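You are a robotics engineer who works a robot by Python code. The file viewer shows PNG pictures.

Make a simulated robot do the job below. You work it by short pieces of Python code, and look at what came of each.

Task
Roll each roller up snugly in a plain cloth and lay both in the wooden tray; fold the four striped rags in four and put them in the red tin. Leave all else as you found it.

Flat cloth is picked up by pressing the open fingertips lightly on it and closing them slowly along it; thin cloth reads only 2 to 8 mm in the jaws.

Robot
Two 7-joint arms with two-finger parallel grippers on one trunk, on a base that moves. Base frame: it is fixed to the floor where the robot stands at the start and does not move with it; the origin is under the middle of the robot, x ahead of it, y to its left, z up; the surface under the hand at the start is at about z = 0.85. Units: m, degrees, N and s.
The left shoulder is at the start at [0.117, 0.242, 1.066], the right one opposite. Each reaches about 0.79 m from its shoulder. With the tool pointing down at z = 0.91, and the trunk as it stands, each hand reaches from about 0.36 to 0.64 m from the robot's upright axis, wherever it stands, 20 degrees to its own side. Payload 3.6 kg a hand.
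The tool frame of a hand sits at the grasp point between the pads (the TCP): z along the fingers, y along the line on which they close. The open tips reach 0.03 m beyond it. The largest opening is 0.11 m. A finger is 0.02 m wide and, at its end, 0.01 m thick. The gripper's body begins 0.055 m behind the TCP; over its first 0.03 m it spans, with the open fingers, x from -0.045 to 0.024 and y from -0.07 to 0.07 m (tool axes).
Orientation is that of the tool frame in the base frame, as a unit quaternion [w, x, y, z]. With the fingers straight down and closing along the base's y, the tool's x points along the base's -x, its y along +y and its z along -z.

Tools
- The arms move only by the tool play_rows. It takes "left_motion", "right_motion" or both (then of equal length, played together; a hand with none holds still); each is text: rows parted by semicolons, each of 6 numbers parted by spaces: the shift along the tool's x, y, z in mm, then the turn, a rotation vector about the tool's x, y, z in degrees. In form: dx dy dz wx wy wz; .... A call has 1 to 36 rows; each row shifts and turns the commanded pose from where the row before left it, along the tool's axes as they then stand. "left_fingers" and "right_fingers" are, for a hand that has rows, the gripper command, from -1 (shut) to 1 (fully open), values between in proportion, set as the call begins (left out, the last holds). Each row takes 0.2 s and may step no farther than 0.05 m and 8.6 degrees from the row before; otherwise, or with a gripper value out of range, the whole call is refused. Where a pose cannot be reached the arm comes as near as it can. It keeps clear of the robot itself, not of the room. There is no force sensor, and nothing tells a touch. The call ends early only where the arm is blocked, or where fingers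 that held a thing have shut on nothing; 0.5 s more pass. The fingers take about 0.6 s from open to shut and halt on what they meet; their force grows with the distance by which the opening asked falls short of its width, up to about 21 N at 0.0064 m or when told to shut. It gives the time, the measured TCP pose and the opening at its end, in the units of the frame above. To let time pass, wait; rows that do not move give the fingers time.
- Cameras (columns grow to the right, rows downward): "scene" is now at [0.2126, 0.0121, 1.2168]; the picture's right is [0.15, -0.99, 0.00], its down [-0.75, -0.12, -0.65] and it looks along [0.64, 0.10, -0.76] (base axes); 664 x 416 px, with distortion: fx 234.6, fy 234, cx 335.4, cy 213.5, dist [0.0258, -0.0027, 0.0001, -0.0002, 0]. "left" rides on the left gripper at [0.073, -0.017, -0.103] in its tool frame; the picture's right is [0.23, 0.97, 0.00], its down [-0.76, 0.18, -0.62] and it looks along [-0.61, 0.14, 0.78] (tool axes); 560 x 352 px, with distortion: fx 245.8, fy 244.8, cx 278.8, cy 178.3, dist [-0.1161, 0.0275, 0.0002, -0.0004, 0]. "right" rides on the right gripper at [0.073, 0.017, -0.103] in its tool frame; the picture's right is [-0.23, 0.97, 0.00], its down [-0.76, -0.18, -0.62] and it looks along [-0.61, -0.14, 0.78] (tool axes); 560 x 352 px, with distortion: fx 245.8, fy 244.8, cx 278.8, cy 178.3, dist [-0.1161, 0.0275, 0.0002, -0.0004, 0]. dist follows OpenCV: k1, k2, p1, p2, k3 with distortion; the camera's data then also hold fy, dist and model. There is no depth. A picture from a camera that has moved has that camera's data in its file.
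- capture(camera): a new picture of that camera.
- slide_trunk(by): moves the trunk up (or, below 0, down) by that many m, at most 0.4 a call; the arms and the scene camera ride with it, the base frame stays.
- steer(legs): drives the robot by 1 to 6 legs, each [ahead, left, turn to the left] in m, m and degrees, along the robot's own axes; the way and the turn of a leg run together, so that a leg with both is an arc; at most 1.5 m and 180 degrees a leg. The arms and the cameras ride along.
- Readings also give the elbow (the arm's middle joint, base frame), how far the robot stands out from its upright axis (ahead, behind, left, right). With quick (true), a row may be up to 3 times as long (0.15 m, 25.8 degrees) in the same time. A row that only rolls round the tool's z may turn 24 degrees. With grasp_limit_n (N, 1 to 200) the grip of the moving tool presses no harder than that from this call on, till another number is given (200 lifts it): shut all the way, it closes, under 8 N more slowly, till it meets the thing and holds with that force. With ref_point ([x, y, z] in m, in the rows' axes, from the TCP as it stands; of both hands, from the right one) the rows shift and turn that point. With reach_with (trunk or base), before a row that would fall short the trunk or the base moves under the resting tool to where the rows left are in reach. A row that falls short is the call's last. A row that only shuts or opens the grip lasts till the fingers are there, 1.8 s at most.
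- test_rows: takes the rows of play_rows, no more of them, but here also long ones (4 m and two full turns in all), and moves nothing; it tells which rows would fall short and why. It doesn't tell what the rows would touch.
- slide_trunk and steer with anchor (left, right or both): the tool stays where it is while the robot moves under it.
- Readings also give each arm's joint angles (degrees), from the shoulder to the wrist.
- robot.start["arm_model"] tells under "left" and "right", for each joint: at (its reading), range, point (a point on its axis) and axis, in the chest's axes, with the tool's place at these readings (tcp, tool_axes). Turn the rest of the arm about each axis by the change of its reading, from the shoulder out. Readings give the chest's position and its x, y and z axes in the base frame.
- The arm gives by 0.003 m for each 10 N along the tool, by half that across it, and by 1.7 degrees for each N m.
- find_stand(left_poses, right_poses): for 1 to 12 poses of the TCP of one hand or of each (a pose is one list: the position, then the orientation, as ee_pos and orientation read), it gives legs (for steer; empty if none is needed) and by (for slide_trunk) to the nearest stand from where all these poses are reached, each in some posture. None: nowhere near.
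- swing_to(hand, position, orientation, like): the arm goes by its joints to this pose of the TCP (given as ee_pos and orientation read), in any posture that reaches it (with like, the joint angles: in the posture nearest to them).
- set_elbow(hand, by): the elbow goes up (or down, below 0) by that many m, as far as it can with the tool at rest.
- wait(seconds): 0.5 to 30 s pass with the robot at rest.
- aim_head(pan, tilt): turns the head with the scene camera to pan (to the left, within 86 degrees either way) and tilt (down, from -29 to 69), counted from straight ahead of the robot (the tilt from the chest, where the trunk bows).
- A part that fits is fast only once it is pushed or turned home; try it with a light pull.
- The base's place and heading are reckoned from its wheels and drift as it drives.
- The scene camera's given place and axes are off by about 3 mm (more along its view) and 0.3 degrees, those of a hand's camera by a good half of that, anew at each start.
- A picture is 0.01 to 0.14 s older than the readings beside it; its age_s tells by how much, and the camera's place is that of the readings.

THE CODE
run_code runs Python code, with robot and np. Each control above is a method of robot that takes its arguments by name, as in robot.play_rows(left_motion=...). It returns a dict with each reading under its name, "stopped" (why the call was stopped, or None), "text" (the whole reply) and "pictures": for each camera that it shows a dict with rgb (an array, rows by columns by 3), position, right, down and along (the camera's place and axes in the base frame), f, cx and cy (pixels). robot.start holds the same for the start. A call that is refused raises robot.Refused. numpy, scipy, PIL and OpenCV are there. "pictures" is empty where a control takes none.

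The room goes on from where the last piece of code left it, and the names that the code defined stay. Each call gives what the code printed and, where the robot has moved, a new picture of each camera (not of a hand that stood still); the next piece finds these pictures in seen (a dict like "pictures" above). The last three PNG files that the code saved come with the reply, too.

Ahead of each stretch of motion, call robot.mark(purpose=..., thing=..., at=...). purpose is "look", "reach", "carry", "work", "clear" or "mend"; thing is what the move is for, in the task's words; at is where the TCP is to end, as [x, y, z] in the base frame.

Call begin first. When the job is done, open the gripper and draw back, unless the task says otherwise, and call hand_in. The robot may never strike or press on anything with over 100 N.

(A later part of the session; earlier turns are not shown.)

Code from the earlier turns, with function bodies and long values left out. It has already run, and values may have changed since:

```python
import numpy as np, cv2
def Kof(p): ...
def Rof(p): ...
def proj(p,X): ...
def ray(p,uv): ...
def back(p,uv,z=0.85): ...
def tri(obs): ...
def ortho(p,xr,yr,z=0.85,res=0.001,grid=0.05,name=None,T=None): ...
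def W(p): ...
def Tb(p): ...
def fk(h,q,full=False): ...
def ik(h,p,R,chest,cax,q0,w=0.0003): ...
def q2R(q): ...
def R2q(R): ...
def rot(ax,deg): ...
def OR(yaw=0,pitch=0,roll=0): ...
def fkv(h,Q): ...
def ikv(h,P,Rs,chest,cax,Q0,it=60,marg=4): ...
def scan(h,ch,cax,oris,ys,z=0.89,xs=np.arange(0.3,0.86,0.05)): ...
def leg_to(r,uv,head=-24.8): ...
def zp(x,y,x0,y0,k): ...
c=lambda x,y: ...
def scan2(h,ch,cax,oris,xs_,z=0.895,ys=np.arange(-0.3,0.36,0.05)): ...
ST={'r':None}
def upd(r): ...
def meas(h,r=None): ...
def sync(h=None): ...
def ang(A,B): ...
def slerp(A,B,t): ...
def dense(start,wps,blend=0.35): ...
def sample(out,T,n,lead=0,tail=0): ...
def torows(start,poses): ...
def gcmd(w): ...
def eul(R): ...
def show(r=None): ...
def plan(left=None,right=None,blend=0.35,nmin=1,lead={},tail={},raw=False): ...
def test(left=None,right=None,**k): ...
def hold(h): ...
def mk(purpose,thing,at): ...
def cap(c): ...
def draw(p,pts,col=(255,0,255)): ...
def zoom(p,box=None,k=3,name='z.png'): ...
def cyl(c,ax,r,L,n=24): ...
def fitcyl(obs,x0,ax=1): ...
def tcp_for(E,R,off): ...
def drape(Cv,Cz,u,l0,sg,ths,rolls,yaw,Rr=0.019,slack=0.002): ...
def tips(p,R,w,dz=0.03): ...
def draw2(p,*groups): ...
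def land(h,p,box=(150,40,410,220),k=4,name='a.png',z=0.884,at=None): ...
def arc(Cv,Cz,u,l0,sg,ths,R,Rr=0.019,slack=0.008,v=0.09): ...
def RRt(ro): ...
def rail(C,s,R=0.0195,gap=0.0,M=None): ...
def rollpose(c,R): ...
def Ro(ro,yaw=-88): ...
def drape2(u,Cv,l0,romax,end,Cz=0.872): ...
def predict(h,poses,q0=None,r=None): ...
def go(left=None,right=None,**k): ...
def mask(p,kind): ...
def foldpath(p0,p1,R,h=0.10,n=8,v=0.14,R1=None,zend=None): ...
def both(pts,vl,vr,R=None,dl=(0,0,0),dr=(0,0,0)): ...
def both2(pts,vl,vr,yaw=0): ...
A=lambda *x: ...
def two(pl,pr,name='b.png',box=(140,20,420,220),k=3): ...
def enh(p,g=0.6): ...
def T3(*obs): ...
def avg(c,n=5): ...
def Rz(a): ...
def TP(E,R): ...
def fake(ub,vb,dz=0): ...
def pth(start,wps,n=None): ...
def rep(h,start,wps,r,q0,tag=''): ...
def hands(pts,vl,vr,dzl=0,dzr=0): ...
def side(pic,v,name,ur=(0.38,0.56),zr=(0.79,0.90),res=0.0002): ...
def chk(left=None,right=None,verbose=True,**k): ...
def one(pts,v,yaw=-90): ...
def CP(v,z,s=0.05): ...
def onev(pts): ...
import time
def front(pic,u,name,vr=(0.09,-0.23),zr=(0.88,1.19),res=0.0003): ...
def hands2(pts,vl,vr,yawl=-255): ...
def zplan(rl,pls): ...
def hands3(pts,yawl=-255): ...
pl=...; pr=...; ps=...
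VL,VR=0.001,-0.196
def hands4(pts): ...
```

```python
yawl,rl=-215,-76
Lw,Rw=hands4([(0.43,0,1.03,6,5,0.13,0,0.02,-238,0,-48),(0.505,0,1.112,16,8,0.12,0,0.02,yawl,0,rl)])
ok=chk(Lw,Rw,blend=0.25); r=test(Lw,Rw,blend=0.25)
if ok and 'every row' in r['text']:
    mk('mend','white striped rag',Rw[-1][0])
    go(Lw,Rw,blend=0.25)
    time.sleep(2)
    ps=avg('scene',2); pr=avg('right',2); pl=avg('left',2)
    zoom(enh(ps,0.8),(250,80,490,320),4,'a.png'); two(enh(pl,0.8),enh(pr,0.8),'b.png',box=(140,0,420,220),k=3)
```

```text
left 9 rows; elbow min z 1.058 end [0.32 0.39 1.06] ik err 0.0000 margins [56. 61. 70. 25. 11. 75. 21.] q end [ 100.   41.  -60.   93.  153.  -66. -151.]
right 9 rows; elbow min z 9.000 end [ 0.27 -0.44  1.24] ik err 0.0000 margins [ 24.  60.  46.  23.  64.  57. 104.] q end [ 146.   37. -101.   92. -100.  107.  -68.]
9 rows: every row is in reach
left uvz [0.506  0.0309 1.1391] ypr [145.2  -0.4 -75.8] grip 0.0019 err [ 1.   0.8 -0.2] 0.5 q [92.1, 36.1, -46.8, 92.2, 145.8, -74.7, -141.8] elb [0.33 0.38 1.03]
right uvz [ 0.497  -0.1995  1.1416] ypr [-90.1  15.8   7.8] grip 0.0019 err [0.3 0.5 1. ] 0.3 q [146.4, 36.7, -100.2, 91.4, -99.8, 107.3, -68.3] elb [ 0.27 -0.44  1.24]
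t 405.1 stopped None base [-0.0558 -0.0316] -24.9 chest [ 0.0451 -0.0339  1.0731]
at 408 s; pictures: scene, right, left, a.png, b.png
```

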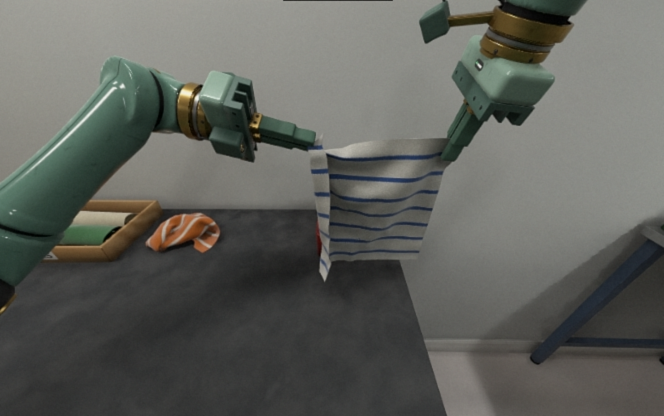

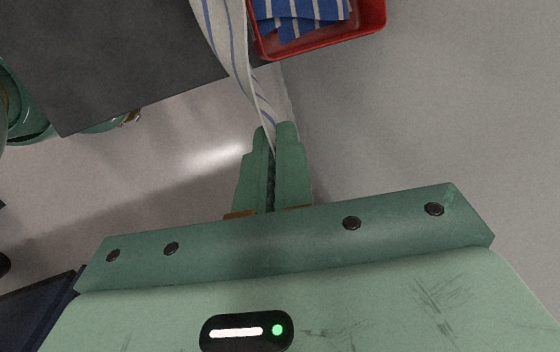

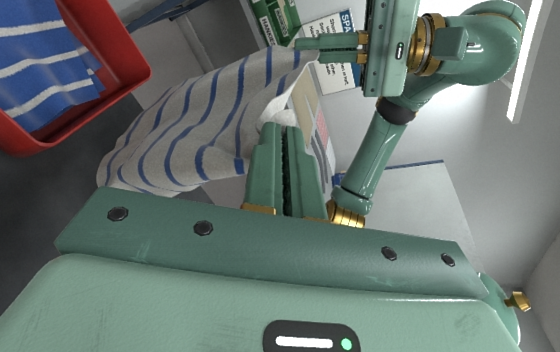

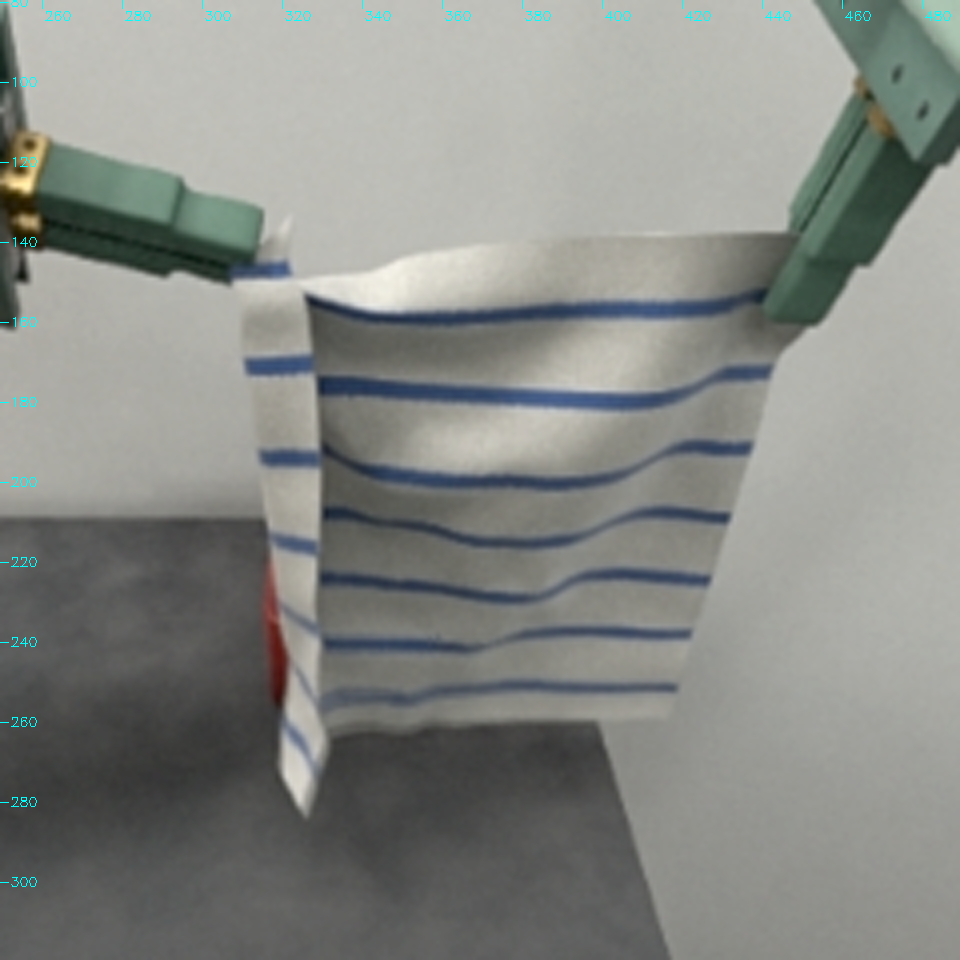

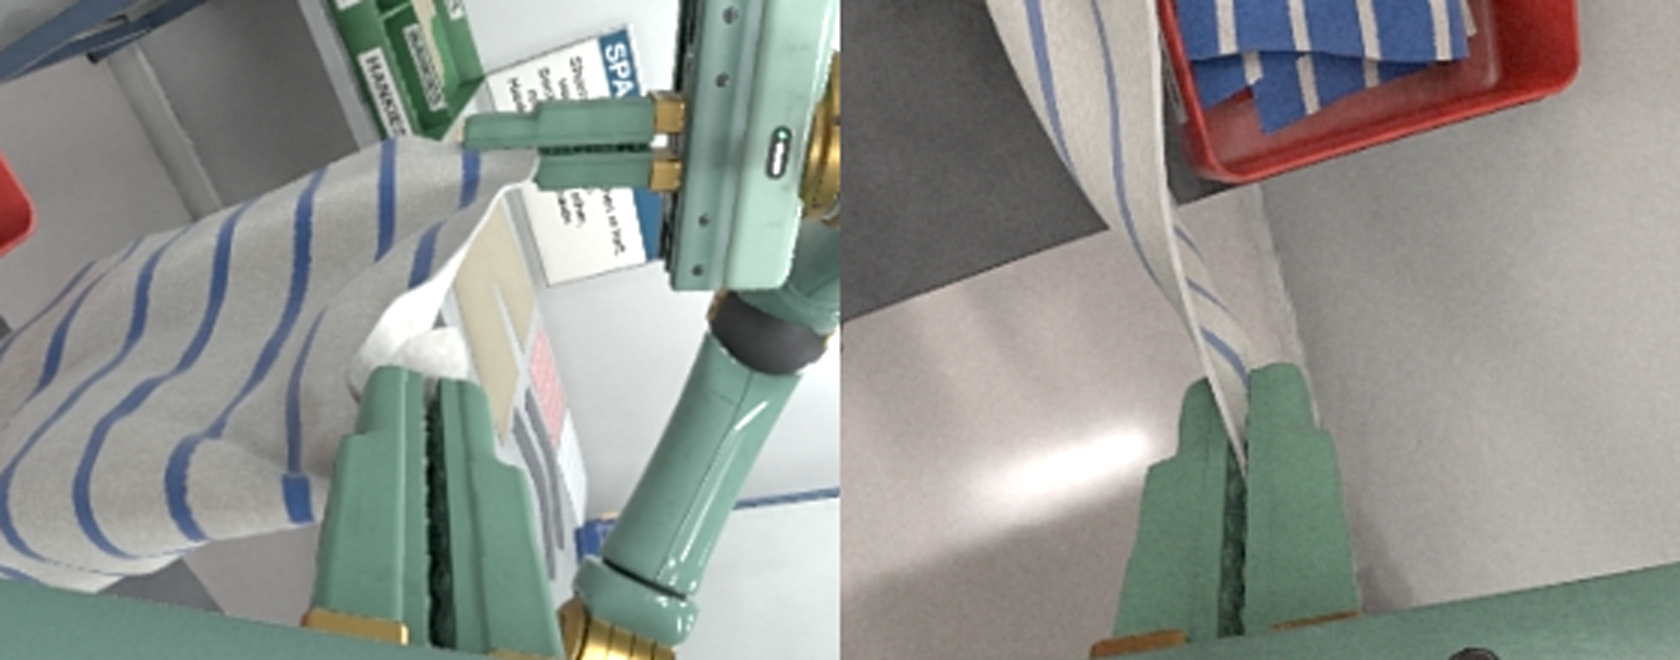

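```python
Rh=OR(-20,12,18)
Rw=[(TP((0.485,-0.13,1.17),OR(-55,14,14)),OR(-55,14,14),0.1),(TP((0.468,-0.07,1.20),Rh),Rh,0.1)]
La=OR(-190,0,-75)
Lw=[(TP((0.48,0.02,1.09),OR(-205,0,-76)),OR(-205,0,-76),0.1),(TP((0.45,0.03,1.06),La),La,0.1)]
Lg=Rz(15)@OR(-90,0,-75)
L2=[(TP((0.455,0.07,1.055),La),La,0.12),(TP((0.465,0.07,1.04),Lg),Lg,0.12)]
L3=[(TP((0.50,-0.05,1.01),Lg),Lg,0.12)]
chk(Lw,Rw); chk(Lw+L2,None); chk(Lw+L2+L3,None)
for y,ro,pit in [(15,75,0),(0,75,0),(15,60,5),(0,45,10)]:
    Rf=OR(y,pit,ro)
    w=Rw+[(TP((0.50,-0.19,1.12),Rf),Rf,0.1)]
    w2=w+[(TP((0.37,-0.19,0.98),Rf),Rf,0.1),(TP((0.49,-0.19,0.87),OR(0,0,80)),OR(0,0,80),0.1),(TP((0.44,-0.19,0.85),OR(0,0,105)),OR(0,0,105),0.1)]
    print(y,ro); chk(None,w); chk(None,w2)
```

```text
left 9 rows; elbow min z 1.000 end [0.27 0.43 1.  ] ik err 0.0000 margins [80. 61. 97. 34. 18. 91. 31.] q end [  82.   51.  -50.  110.  146.  -63. -126.]
right 9 rows; elbow min z 9.000 end [ 0.28 -0.36  1.28] ik err 0.0000 margins [20. 43. 48. 54. 66. 54. 40.] q end [ 150.   20.  -92.   75.  -89.  110. -132.]
left 19 rows; elbow min z 0.999 end [0.21 0.48 1.06] ik err 0.0000 margins [71. 62. 70. 25. 10. 92. 32.] q end [ 99.  67. -77. 119. 146. -37. -37.]
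left 24 rows; elbow min z 0.999 end [0.3  0.41 1.07] ik err 0.0000 margins [64. 62. 56. 25. 10. 92. 32.] q end [106.  45. -91. 112. 124. -19. -25.]
15 75
right 17 rows; elbow min z 9.000 end [ 0.29 -0.47  0.98] ik err 0.0136 margins [20. 46. 48. 48. 66. 54.  1.] q end [  78.   41.  -22.   93.  -89.   98. -171.]
right 36 rows; elbow min z 9.000 end [ 0.1  -0.41  0.79] ik err 0.1140 margins [20. 45. 48. 22. 66. 54.  1.] q end [  17.   26.    0.  101.  -84.   82. -171.]
0 75
right 17 rows; elbow min z 9.000 end [ 0.26 -0.52  1.07] ik err 0.0000 margins [20. 45. 48. 50. 66. 54.  1.] q end [ 102.   56.  -65.   90.  -53.   80. -171.]
right 36 rows; elbow min z 9.000 end [ 0.1  -0.42  0.79] ik err 0.1173 margins [20. 45. 48. 24. 66. 54.  1.] q end [  17.   28.   -2.  101.  -81.   80. -171.]
15 60
right 17 rows; elbow min z 9.000 end [ 0.29 -0.5   1.05] ik err 0.0025 margins [20. 45. 48. 49. 66. 54.  1.] q end [  95.   49.  -43.   93.  -88.   97. -171.]
right 36 rows; elbow min z 9.000 end [ 0.1  -0.37  0.77] ik err 0.1167 margins [20. 40. 48. 19. 66. 54.  1.] q end [  17.   17.    9.  101.  -98.   94. -171.]
0 45
right 16 rows; elbow min z 9.000 end [ 0.26 -0.51  1.15] ik err 0.0000 margins [20. 45. 48. 50. 66. 54. 17.] q end [ 127.   53.  -81.   94.  -78.   88. -155.]
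right 36 rows; elbow min z 9.000 end [ 0.1  -0.38  0.77] ik err 0.1154 margins [20. 41. 48. 14. 66. 54.  1.] q end [  17.   18.    7.  101.  -96.   92. -171.]
at 408 s; pictures: none, as the robot has not moved
```

```python
Rm=OR(-170,10,38); Rh=OR(-252,0,75)
Rw=[(TP((0.485,-0.15,1.165),Rm),Rm,0.1),(TP((0.455,-0.085,1.20),Rh),Rh,0.1)]
La=OR(-205,0,-75)
Lw=[(TP((0.505,0.0,1.085),La),La,0.1),(TP((0.497,-0.045,1.03),La),La,0.1)]
Lg=Rz(-5)@OR(-90,0,-75)
L2=[(TP((0.505,0.0,1.035),La),La,0.12),(TP((0.51,0.02,1.03),Lg),Lg,0.12)]
L3=[(TP((0.505,-0.10,1.01),Lg),Lg,0.12)]
chk(Lw,Rw); r=test(Lw,Rw); chk(Lw+L2,None); chk(Lw+L2+L3,None); r=test(Lw+L2+L3,None)
```

```text
left 23 rows; elbow min z 0.974 end [0.32 0.37 0.97] ik err 0.0000 margins [79. 57. 94. 45. 19. 90. 31.] q end [  82.   34.  -53.   99.  135.  -62. -140.]
right 23 rows; elbow min z 9.000 end [ 0.28 -0.49  1.13] ik err 0.0000 margins [24. 60. 48. 45. 66. 55. 69.] q end [121.  49. -75.  99. -46.  61. 103.]
23 rows: every row is in reach
left 21 rows; elbow min z 0.975 end [0.3  0.4  1.03] ik err 0.0000 margins [74. 59. 75. 46.  1. 92. 30.] q end [ 94.  44. -69.  90. 163. -68. -46.]
left 26 rows; elbow min z 0.975 end [0.35 0.34 1.06] ik err 0.0000 margins [67. 53. 61. 46.  1. 92. 29.] q end [103.  30. -86.  89. 163. -47. -55.]
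26 rows: every row is in reach
at 408 s; pictures: scene
```

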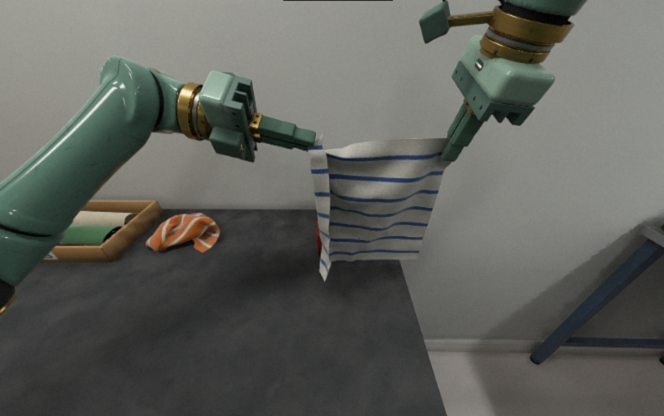

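```python
La=OR(-190,0,-62)
Lw=[(TP((0.505,0.0,1.085),OR(-203,0,-68)),OR(-203,0,-68),0.1),(TP((0.497,-0.045,1.03),La),La,0.1)]
ok=chk(Lw,Rw); r=test(Lw,Rw)
if ok and 'every row' in r['text']:
    mk('mend','white striped rag',Rw[-1][0])
    go(Lw,Rw)
    time.sleep(1.5)
    ps=cap('scene'); pr=cap('right'); pl=cap('left')
    zoom(enh(ps,0.8),(250,60,490,330),4,'a.png'); two(enh(pl,0.8),enh(pr,0.8),'b.png',box=(140,0,420,220),k=3)
```

```text
left 23 rows; elbow min z 1.026 end [0.33 0.36 1.03] ik err 0.0000 margins [75. 58. 84. 47. 19. 89. 31.] q end [  95.   35.  -63.   97.  135.  -68. -116.]
right 23 rows; elbow min z 9.000 end [ 0.28 -0.49  1.13] ik err 0.0000 margins [24. 60. 48. 45. 66. 55. 69.] q end [121.  49. -75.  99. -46.  61. 103.]
23 rows: every row is in reach
left uvz [ 0.4968 -0.0174  1.0442] ypr [170.3  -0.2 -62.1] grip 0.0019 err [-0.2  1.1  0.1] 0.3 q [94.6, 34.7, -62.4, 96.9, 134.8, -68.8, -115.5] elb [0.33 0.36 1.03]
right uvz [ 0.4552 -0.1141  1.2092] ypr [108.1   0.1  74.8] grip 0.0019 err [ 0.2 -0.1  1.4] 0.3 q [122.2, 49.1, -76.9, 98.7, -44.8, 60.8, 102.5] elb [ 0.28 -0.49  1.14]
t 413.4 stopped None base [-0.0558 -0.0316] -24.9 chest [ 0.0452 -0.0341  1.0725]
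at 416 s; pictures: scene, right, left, a.png, b.png
```

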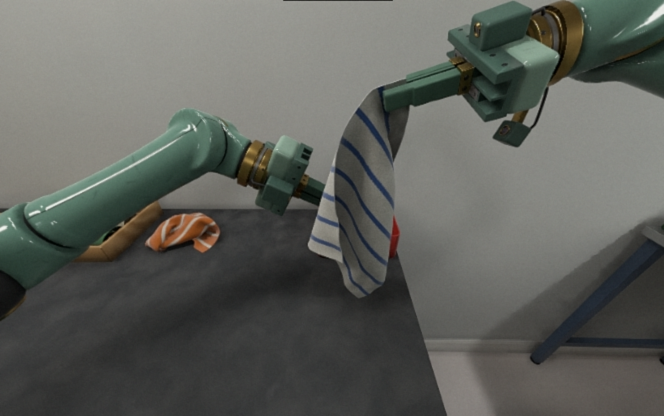

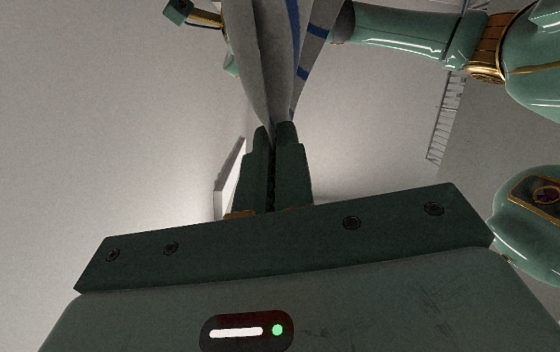

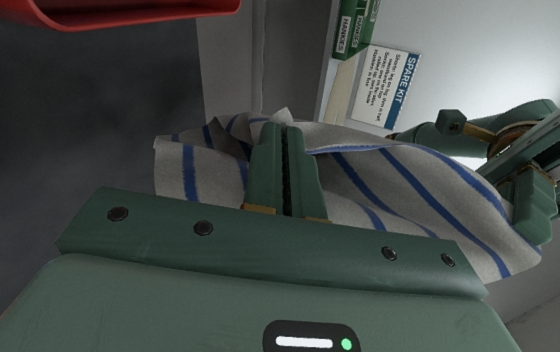

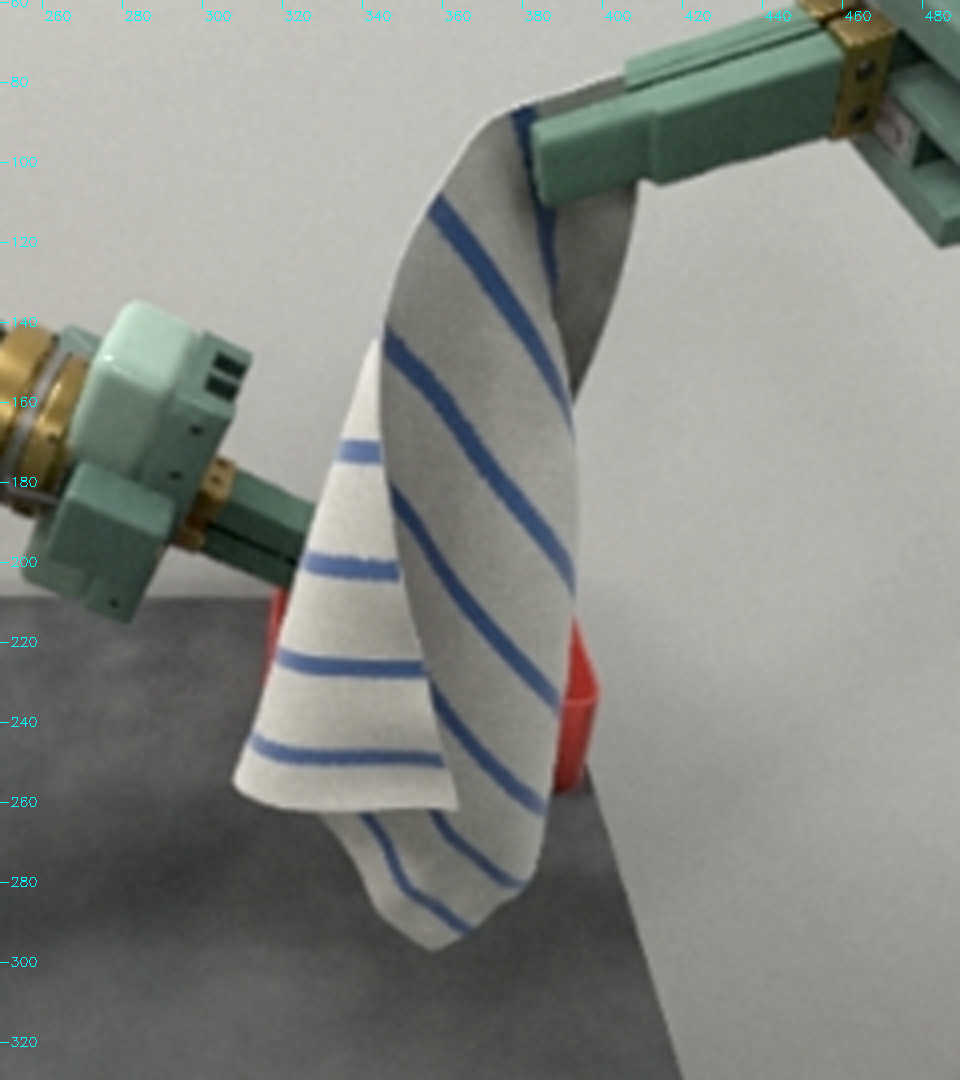

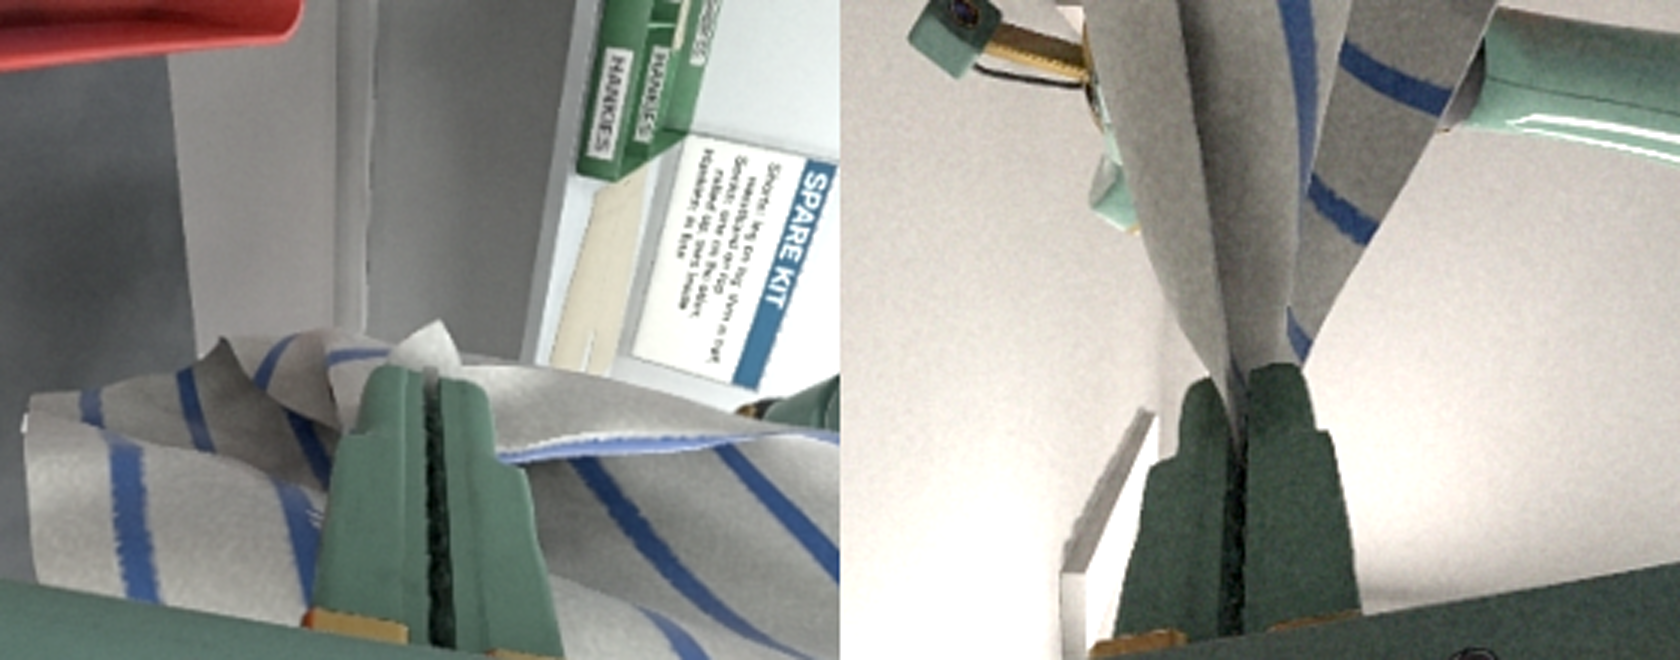

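```python
Lg=Rz(0)@OR(-90,0,-75)
L2=[(TP((0.502,-0.005,1.04),La),La,0.10),(TP((0.505,0.03,1.03),Lg),Lg,0.12)]
kw=dict(lead={'left':2})
ok=chk(L2,None,**kw); r=test(L2,None,**kw)
if ok and 'every row' in r['text']:
    mk('mend','white striped rag',L2[-1][0])
    go(L2,None,lg=0.03,**kw)
    time.sleep(2)
    ps=cap('scene'); pr=cap('right'); pl=cap('left')
    zoom(enh(ps,0.8),(250,60,490,330),4,'a.png'); zoom(enh(pl,0.7),None,2,'b.png')
```

```text
left 16 rows; elbow min z 1.029 end [0.29 0.43 1.04] ik err 0.0000 margins [72. 58. 71. 47.  1. 92. 55.] q end [ 98.  50. -76.  97. 163. -58. -49.]
16 rows: every row is in reach
left uvz [0.5057 0.0599 1.0377] ypr [-89.6  -0.1 -75.1] grip 0.0298 err [ 0.7  0.9 -0.1] 0.5 q [84.1, 45.5, -55.6, 96.5, 150.7, -66.8, -35.1] elb [0.29 0.41 1.  ]
right uvz [ 0.4553 -0.1143  1.2087] ypr [108.1   0.1  74.8] grip 0.0019 err [ 0.3 -0.3  0.9] 0.3 q [122.2, 49.2, -76.9, 98.8, -44.8, 60.7, 102.5] elb [ 0.28 -0.49  1.14]
t 423.1 stopped None base [-0.0558 -0.0316] -24.9 chest [ 0.0455 -0.0341  1.0726]
at 425 s; pictures: scene, left, a.png, b.png
```

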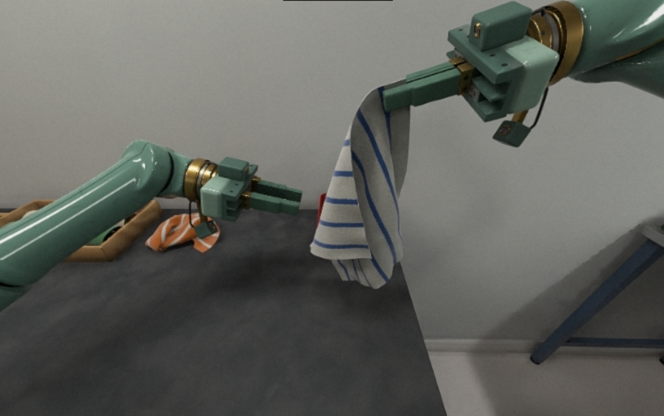

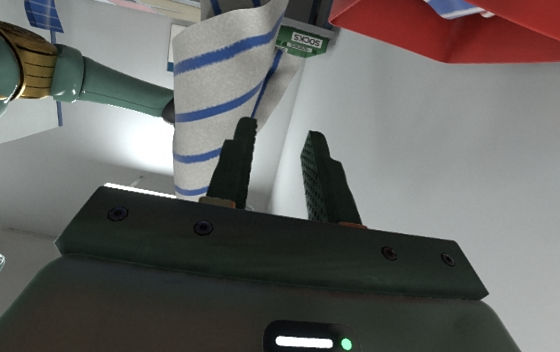

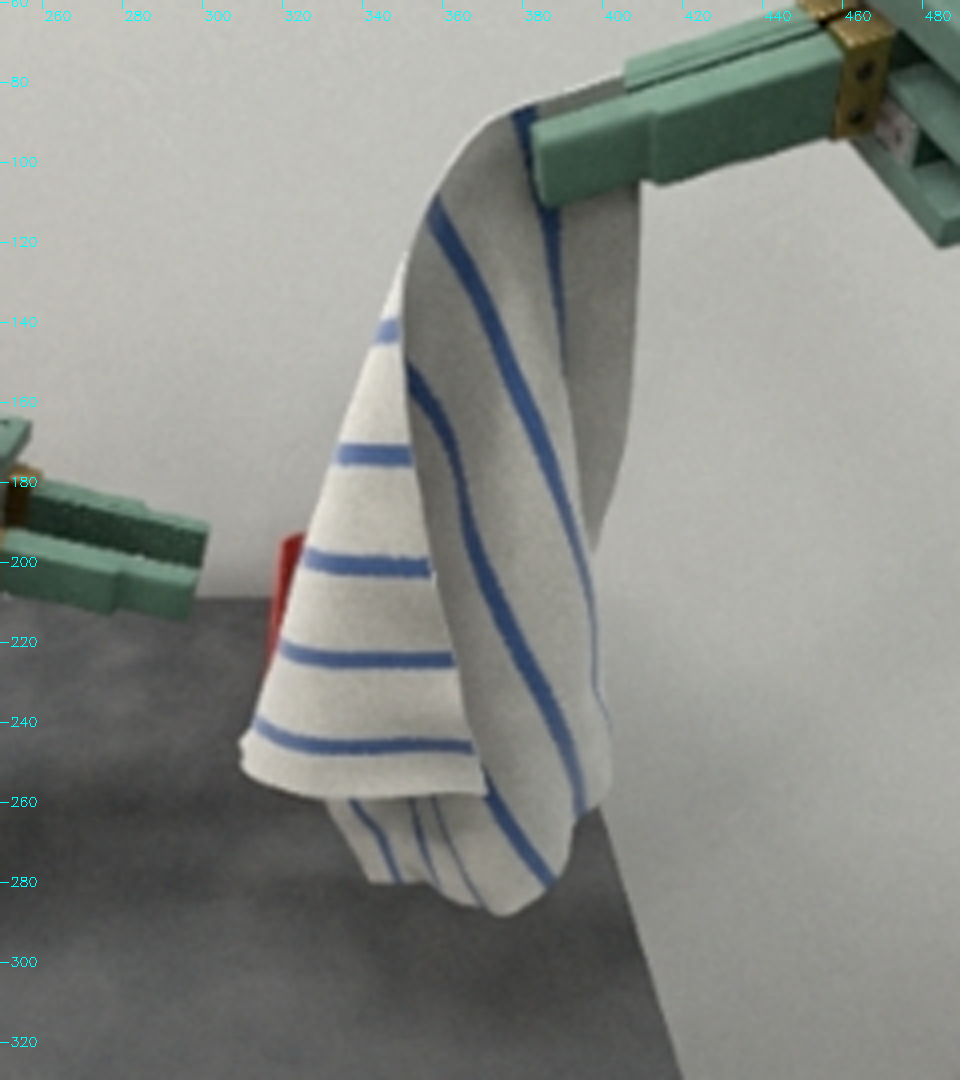

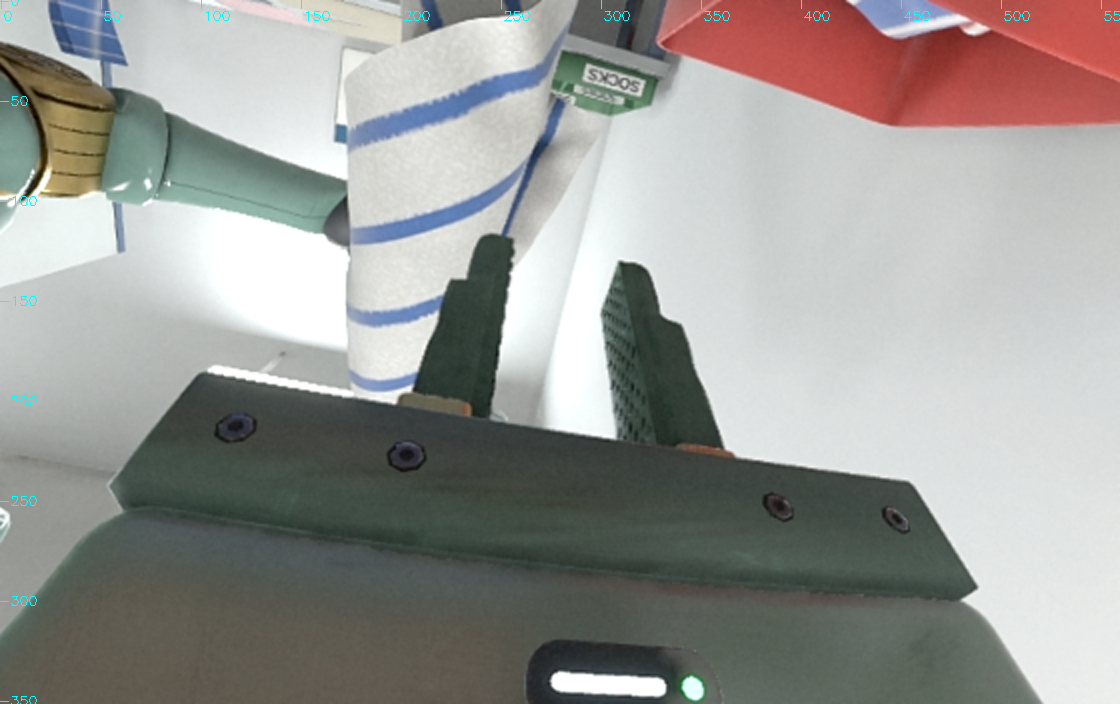

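```python
pl=avg('left',4); ps=avg('scene',3); pr=avg('right',3)
zoom(enh(pl,0.8),(230,0,330,140),8,'a.png'); zoom(enh(pr,0.7),(180,0,380,170),5,'b.png')
def along(p,uv,vs):
    o=Tb(np.array(p['position'])); d=Tb(np.array(p['position'])+np.reshape(ray(p,uv),-1))-o
    return [np.round(o+d*(v-o[1])/d[1],3).tolist() for v in vs]
print('A',along(pl,(304,57),[-0.06,-0.08,-0.10,-0.12]))
print('s1 end',along(pl,(280,49),[-0.08,-0.10,-0.12,-0.14]))
print('C',[np.round(Tb(back(ps,(371,259),z))[0],3).tolist() for z in (0.97,0.98,0.99,1.0)])
print('right bulge',[np.round(Tb(back(ps,(402,250),z))[0],3).tolist() for z in (0.96,0.97,0.98,0.99)])
```

```text
A [[0.519, -0.06, 0.973], [0.522, -0.08, 0.972], [0.525, -0.1, 0.97], [0.527, -0.12, 0.968]]
s1 end [[0.497, -0.08, 0.97], [0.498, -0.1, 0.968], [0.499, -0.12, 0.966], [0.5, -0.14, 0.964]]
C [[0.432, -0.09, 0.97], [0.422, -0.088, 0.98], [0.413, -0.086, 0.99], [0.403, -0.084, 1.0]]
right bulge [[0.463, -0.147, 0.96], [0.452, -0.143, 0.97], [0.442, -0.139, 0.98], [0.431, -0.135, 0.99]]
at 425 s; pictures: a.png, b.png
```

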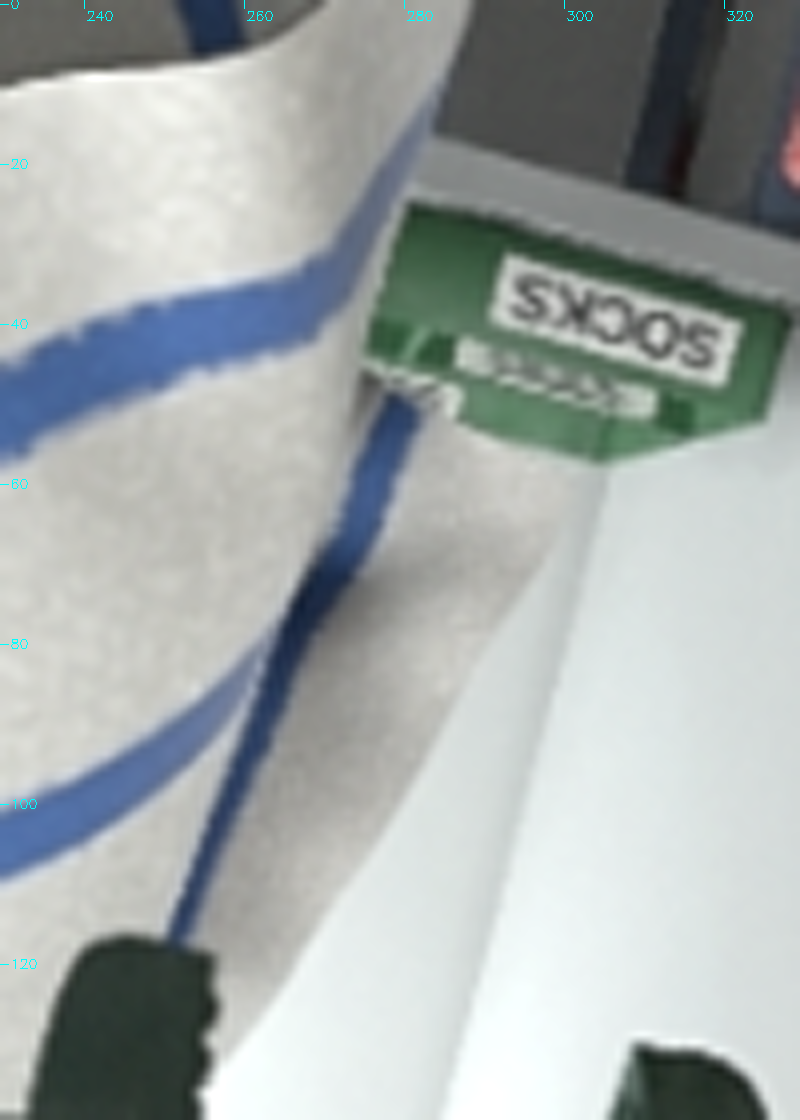

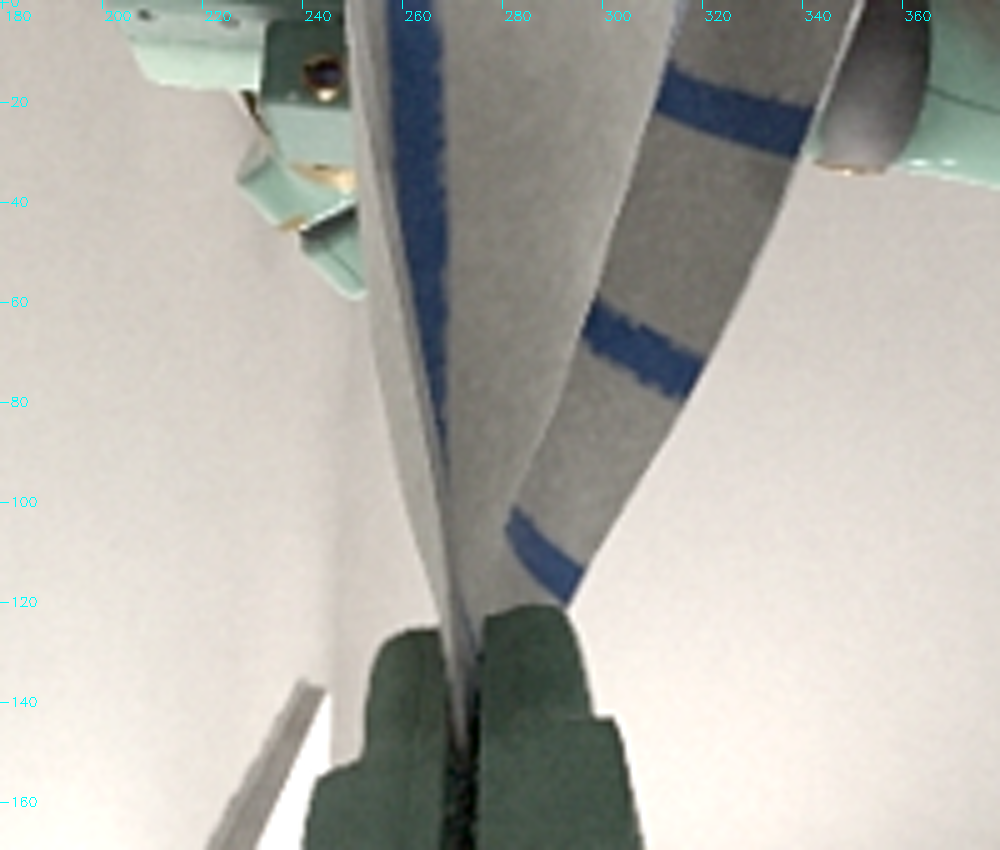

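```python
Rh2=OR(-250,10,20)
Rw=[(TP((0.452,-0.075,1.205),Rh2),Rh2,0.08)]
ok=chk(None,Rw,nmin=12); r=test(None,Rw)
if ok and 'every row' in r['text']:
    mk('mend','white striped rag',Rw[-1][0])
    go(None,Rw,nmin=10)
    time.sleep(2.5)
    ps=cap('scene'); pr=cap('right'); pl=cap('left')
    zoom(enh(ps,0.8),(250,60,490,330),4,'a.png'); zoom(enh(pl,0.7),(140,0,400,200),4,'b.png'); zoom(enh(pr,0.7),(140,0,400,200),4,'c.png')
```

```text
right 12 rows; elbow min z 9.000 end [ 0.26 -0.37  1.3 ] ik err 0.0000 margins [13. 45. 46. 46. 88. 60. 65.] q end [ 157.   22. -101.   78.  -76.  104.   98.]
7 rows: every row is in reach
left uvz [0.5053 0.0602 1.0381] ypr [-89.7  -0.2 -75.1] grip 0.0298 err [0.3 1.2 0.3] 0.4 q [84.1, 45.5, -55.6, 96.5, 150.8, -66.9, -35.3] elb [0.29 0.41 1.  ]
right uvz [ 0.4474 -0.0841  1.2339] ypr [109.7   9.8  19.7] grip 0.0019 err [0.6 1.  1.1] 0.4 q [156.5, 21.6, -100.6, 76.8, -77.0, 105.3, 97.5] elb [ 0.26 -0.36  1.3 ]
t 427.5 stopped None base [-0.0558 -0.0316] -24.9 chest [ 0.0452 -0.0337  1.0726]
at 431 s; pictures: scene, right, a.png, b.png, c.png
```

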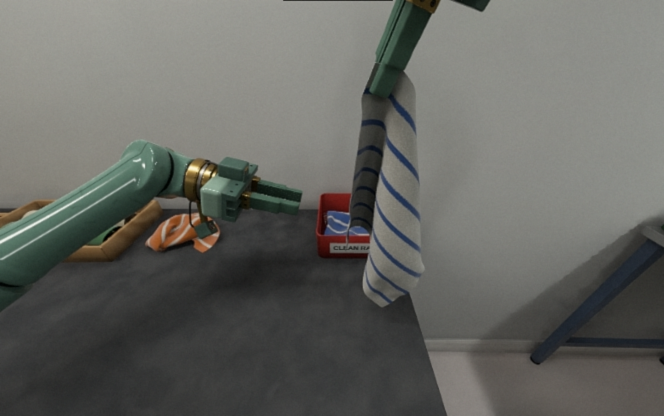

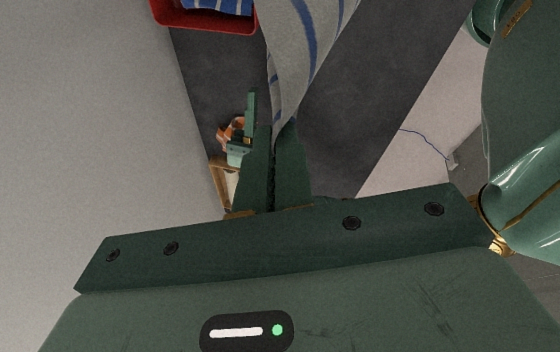

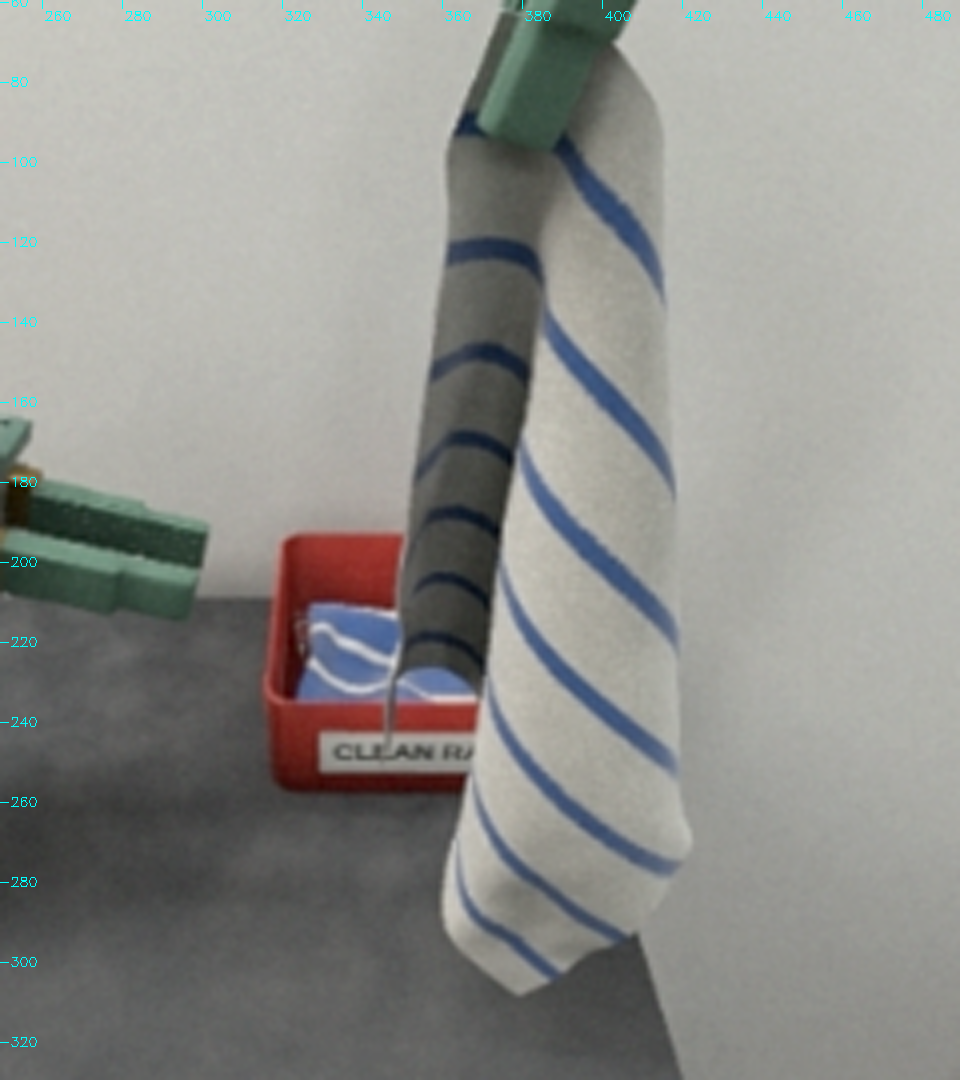

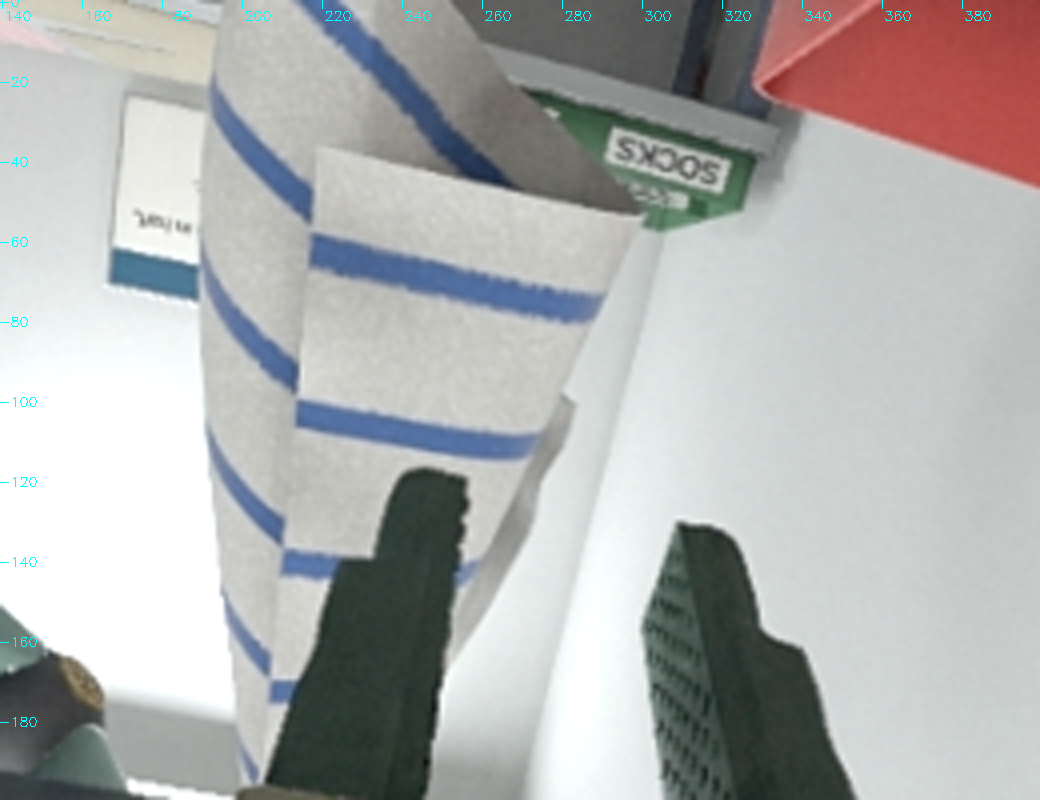

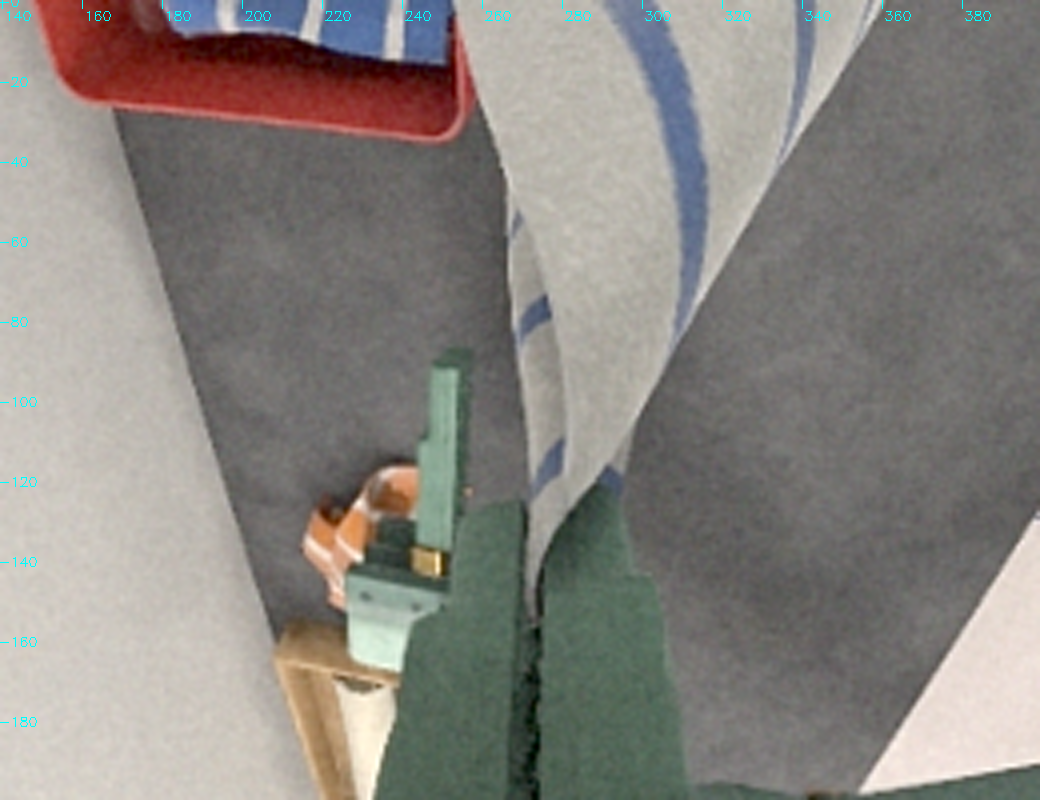

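```python
pl=avg('left',4); ps=avg('scene',3); pr=avg('right',3)
zoom(enh(pl,0.9),(230,60,320,180),9,'a.png')
print('A',along(pl,(283,100),[-0.06,-0.08,-0.10,-0.12,-0.14]))
print('C',T3((ps,(345,249)),(pl,(218.5,36))))
print('C wing far bulge',along(pl,(300,53),[-0.06,-0.08]), along(pl,(277,103),[-0.06,-0.08]))
for P in [(0.505,-0.08,1.02),(0.506,-0.10,1.022),(0.507,-0.12,1.025)]:
    print(P,proj(pr,W(np.array([P]))),proj(ps,W(np.array([P]))))
zoom(enh(pr,0.8),(200,0,400,100),5,'b.png')
```

```text
A [[0.509, -0.06, 1.015], [0.511, -0.08, 1.017], [0.513, -0.1, 1.018], [0.515, -0.12, 1.02], [0.517, -0.14, 1.022]]
C (array([ 0.4456, -0.0491,  0.9757]), [0.0021, 0.0021])
C wing far bulge [[0.515, -0.06, 0.971], [0.517, -0.08, 0.969]] [[0.505, -0.06, 1.019], [0.506, -0.08, 1.021]]
(0.505, -0.08, 1.02) [[264.881   -0.6273]] [[362.3137 206.8985]]
(0.506, -0.1, 1.022) [[263.6219 -20.9702]] [[374.1023 205.5871]]
(0.507, -0.12, 1.025) [[261.9359 -43.7608]] [[385.9968 203.7766]]
at 431 s; pictures: a.png, b.png
```

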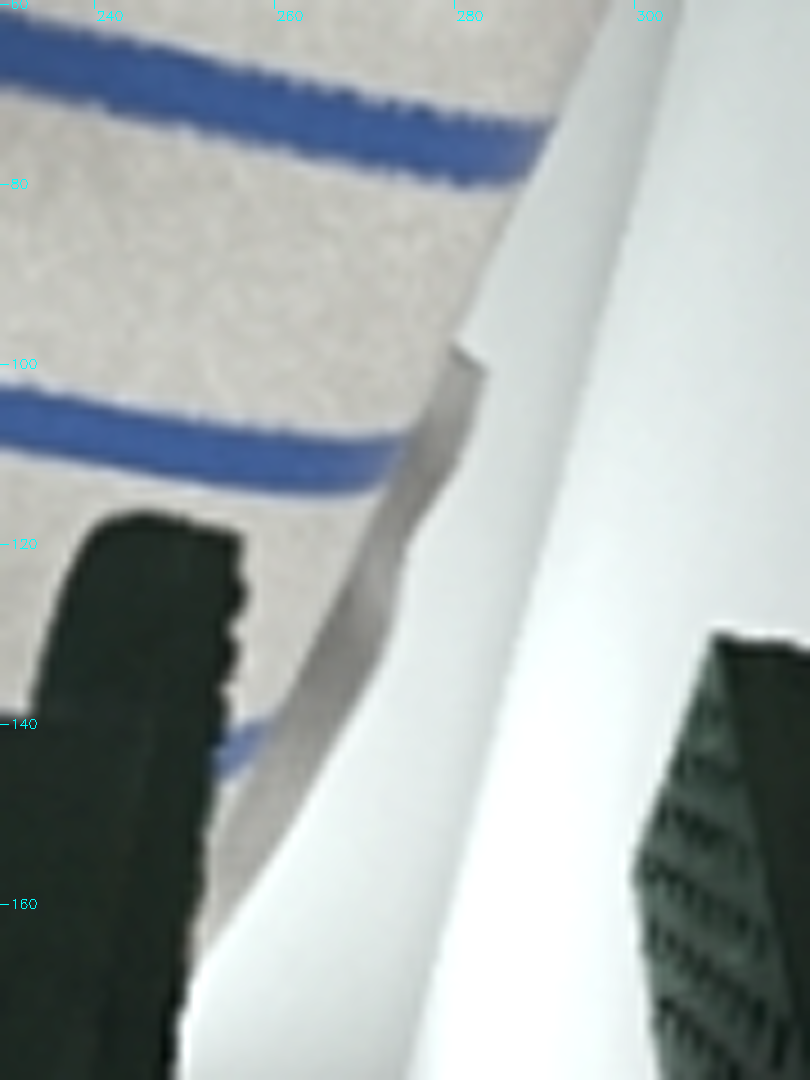

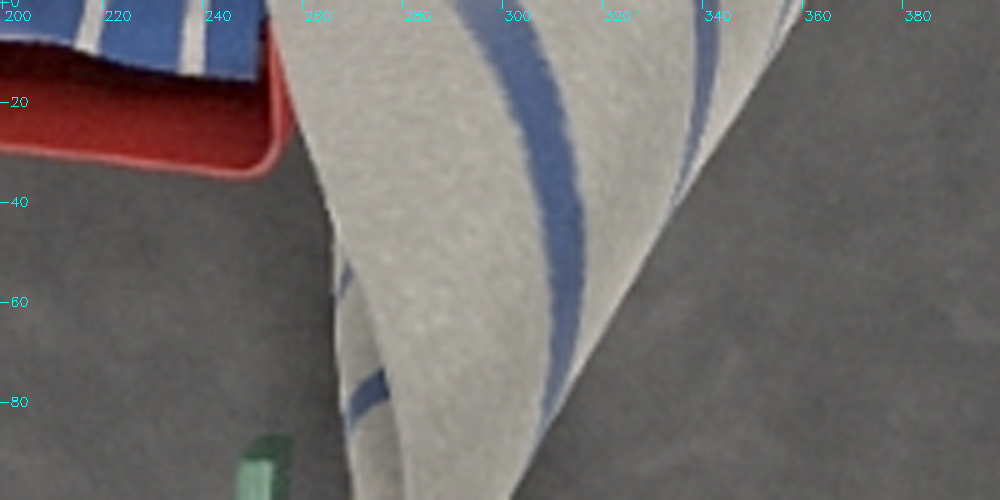

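```python
Rh3=OR(-210,3,22)
Rw=[(TP((0.448,-0.075,1.205),Rh3),Rh3,0.08)]
ok=chk(None,Rw,nmin=8); r=test(None,Rw)
if ok and 'every row' in r['text']:
    mk('mend','white striped rag',Rw[-1][0])
    go(None,Rw,nmin=8)
    time.sleep(2.8)
    ps=cap('scene'); pr=cap('right'); pl=cap('left')
    zoom(enh(ps,0.8),(250,60,490,330),4,'a.png'); zoom(enh(pl,0.8),(140,0,400,200),4,'b.png'); zoom(enh(pr,0.7),(140,0,400,200),4,'c.png')
```

```text
right 8 rows; elbow min z 9.000 end [ 0.27 -0.36  1.29] ik err 0.0000 margins [14. 44. 47. 67. 87. 53. 80.] q end [153.  21. -98.  72. -76. 111.  52.]
5 rows: every row is in reach
left uvz [0.5053 0.0601 1.0381] ypr [-89.7  -0.2 -75.1] grip 0.0298 err [0.3 1.1 0.3] 0.4 q [84.1, 45.5, -55.6, 96.5, 150.8, -66.9, -35.3] elb [0.29 0.41 1.  ]
right uvz [ 0.4468 -0.0857  1.2345] ypr [150.2   3.   21.8] grip 0.0019 err [0.4 0.6 1.7] 0.3 q [152.8, 20.9, -97.9, 71.8, -76.8, 112.1, 51.7] elb [ 0.27 -0.36  1.29]
t 432.7 stopped None base [-0.0558 -0.0316] -24.9 chest [ 0.0452 -0.0337  1.0726]
at 434 s; pictures: scene, right, a.png, b.png, c.png
```

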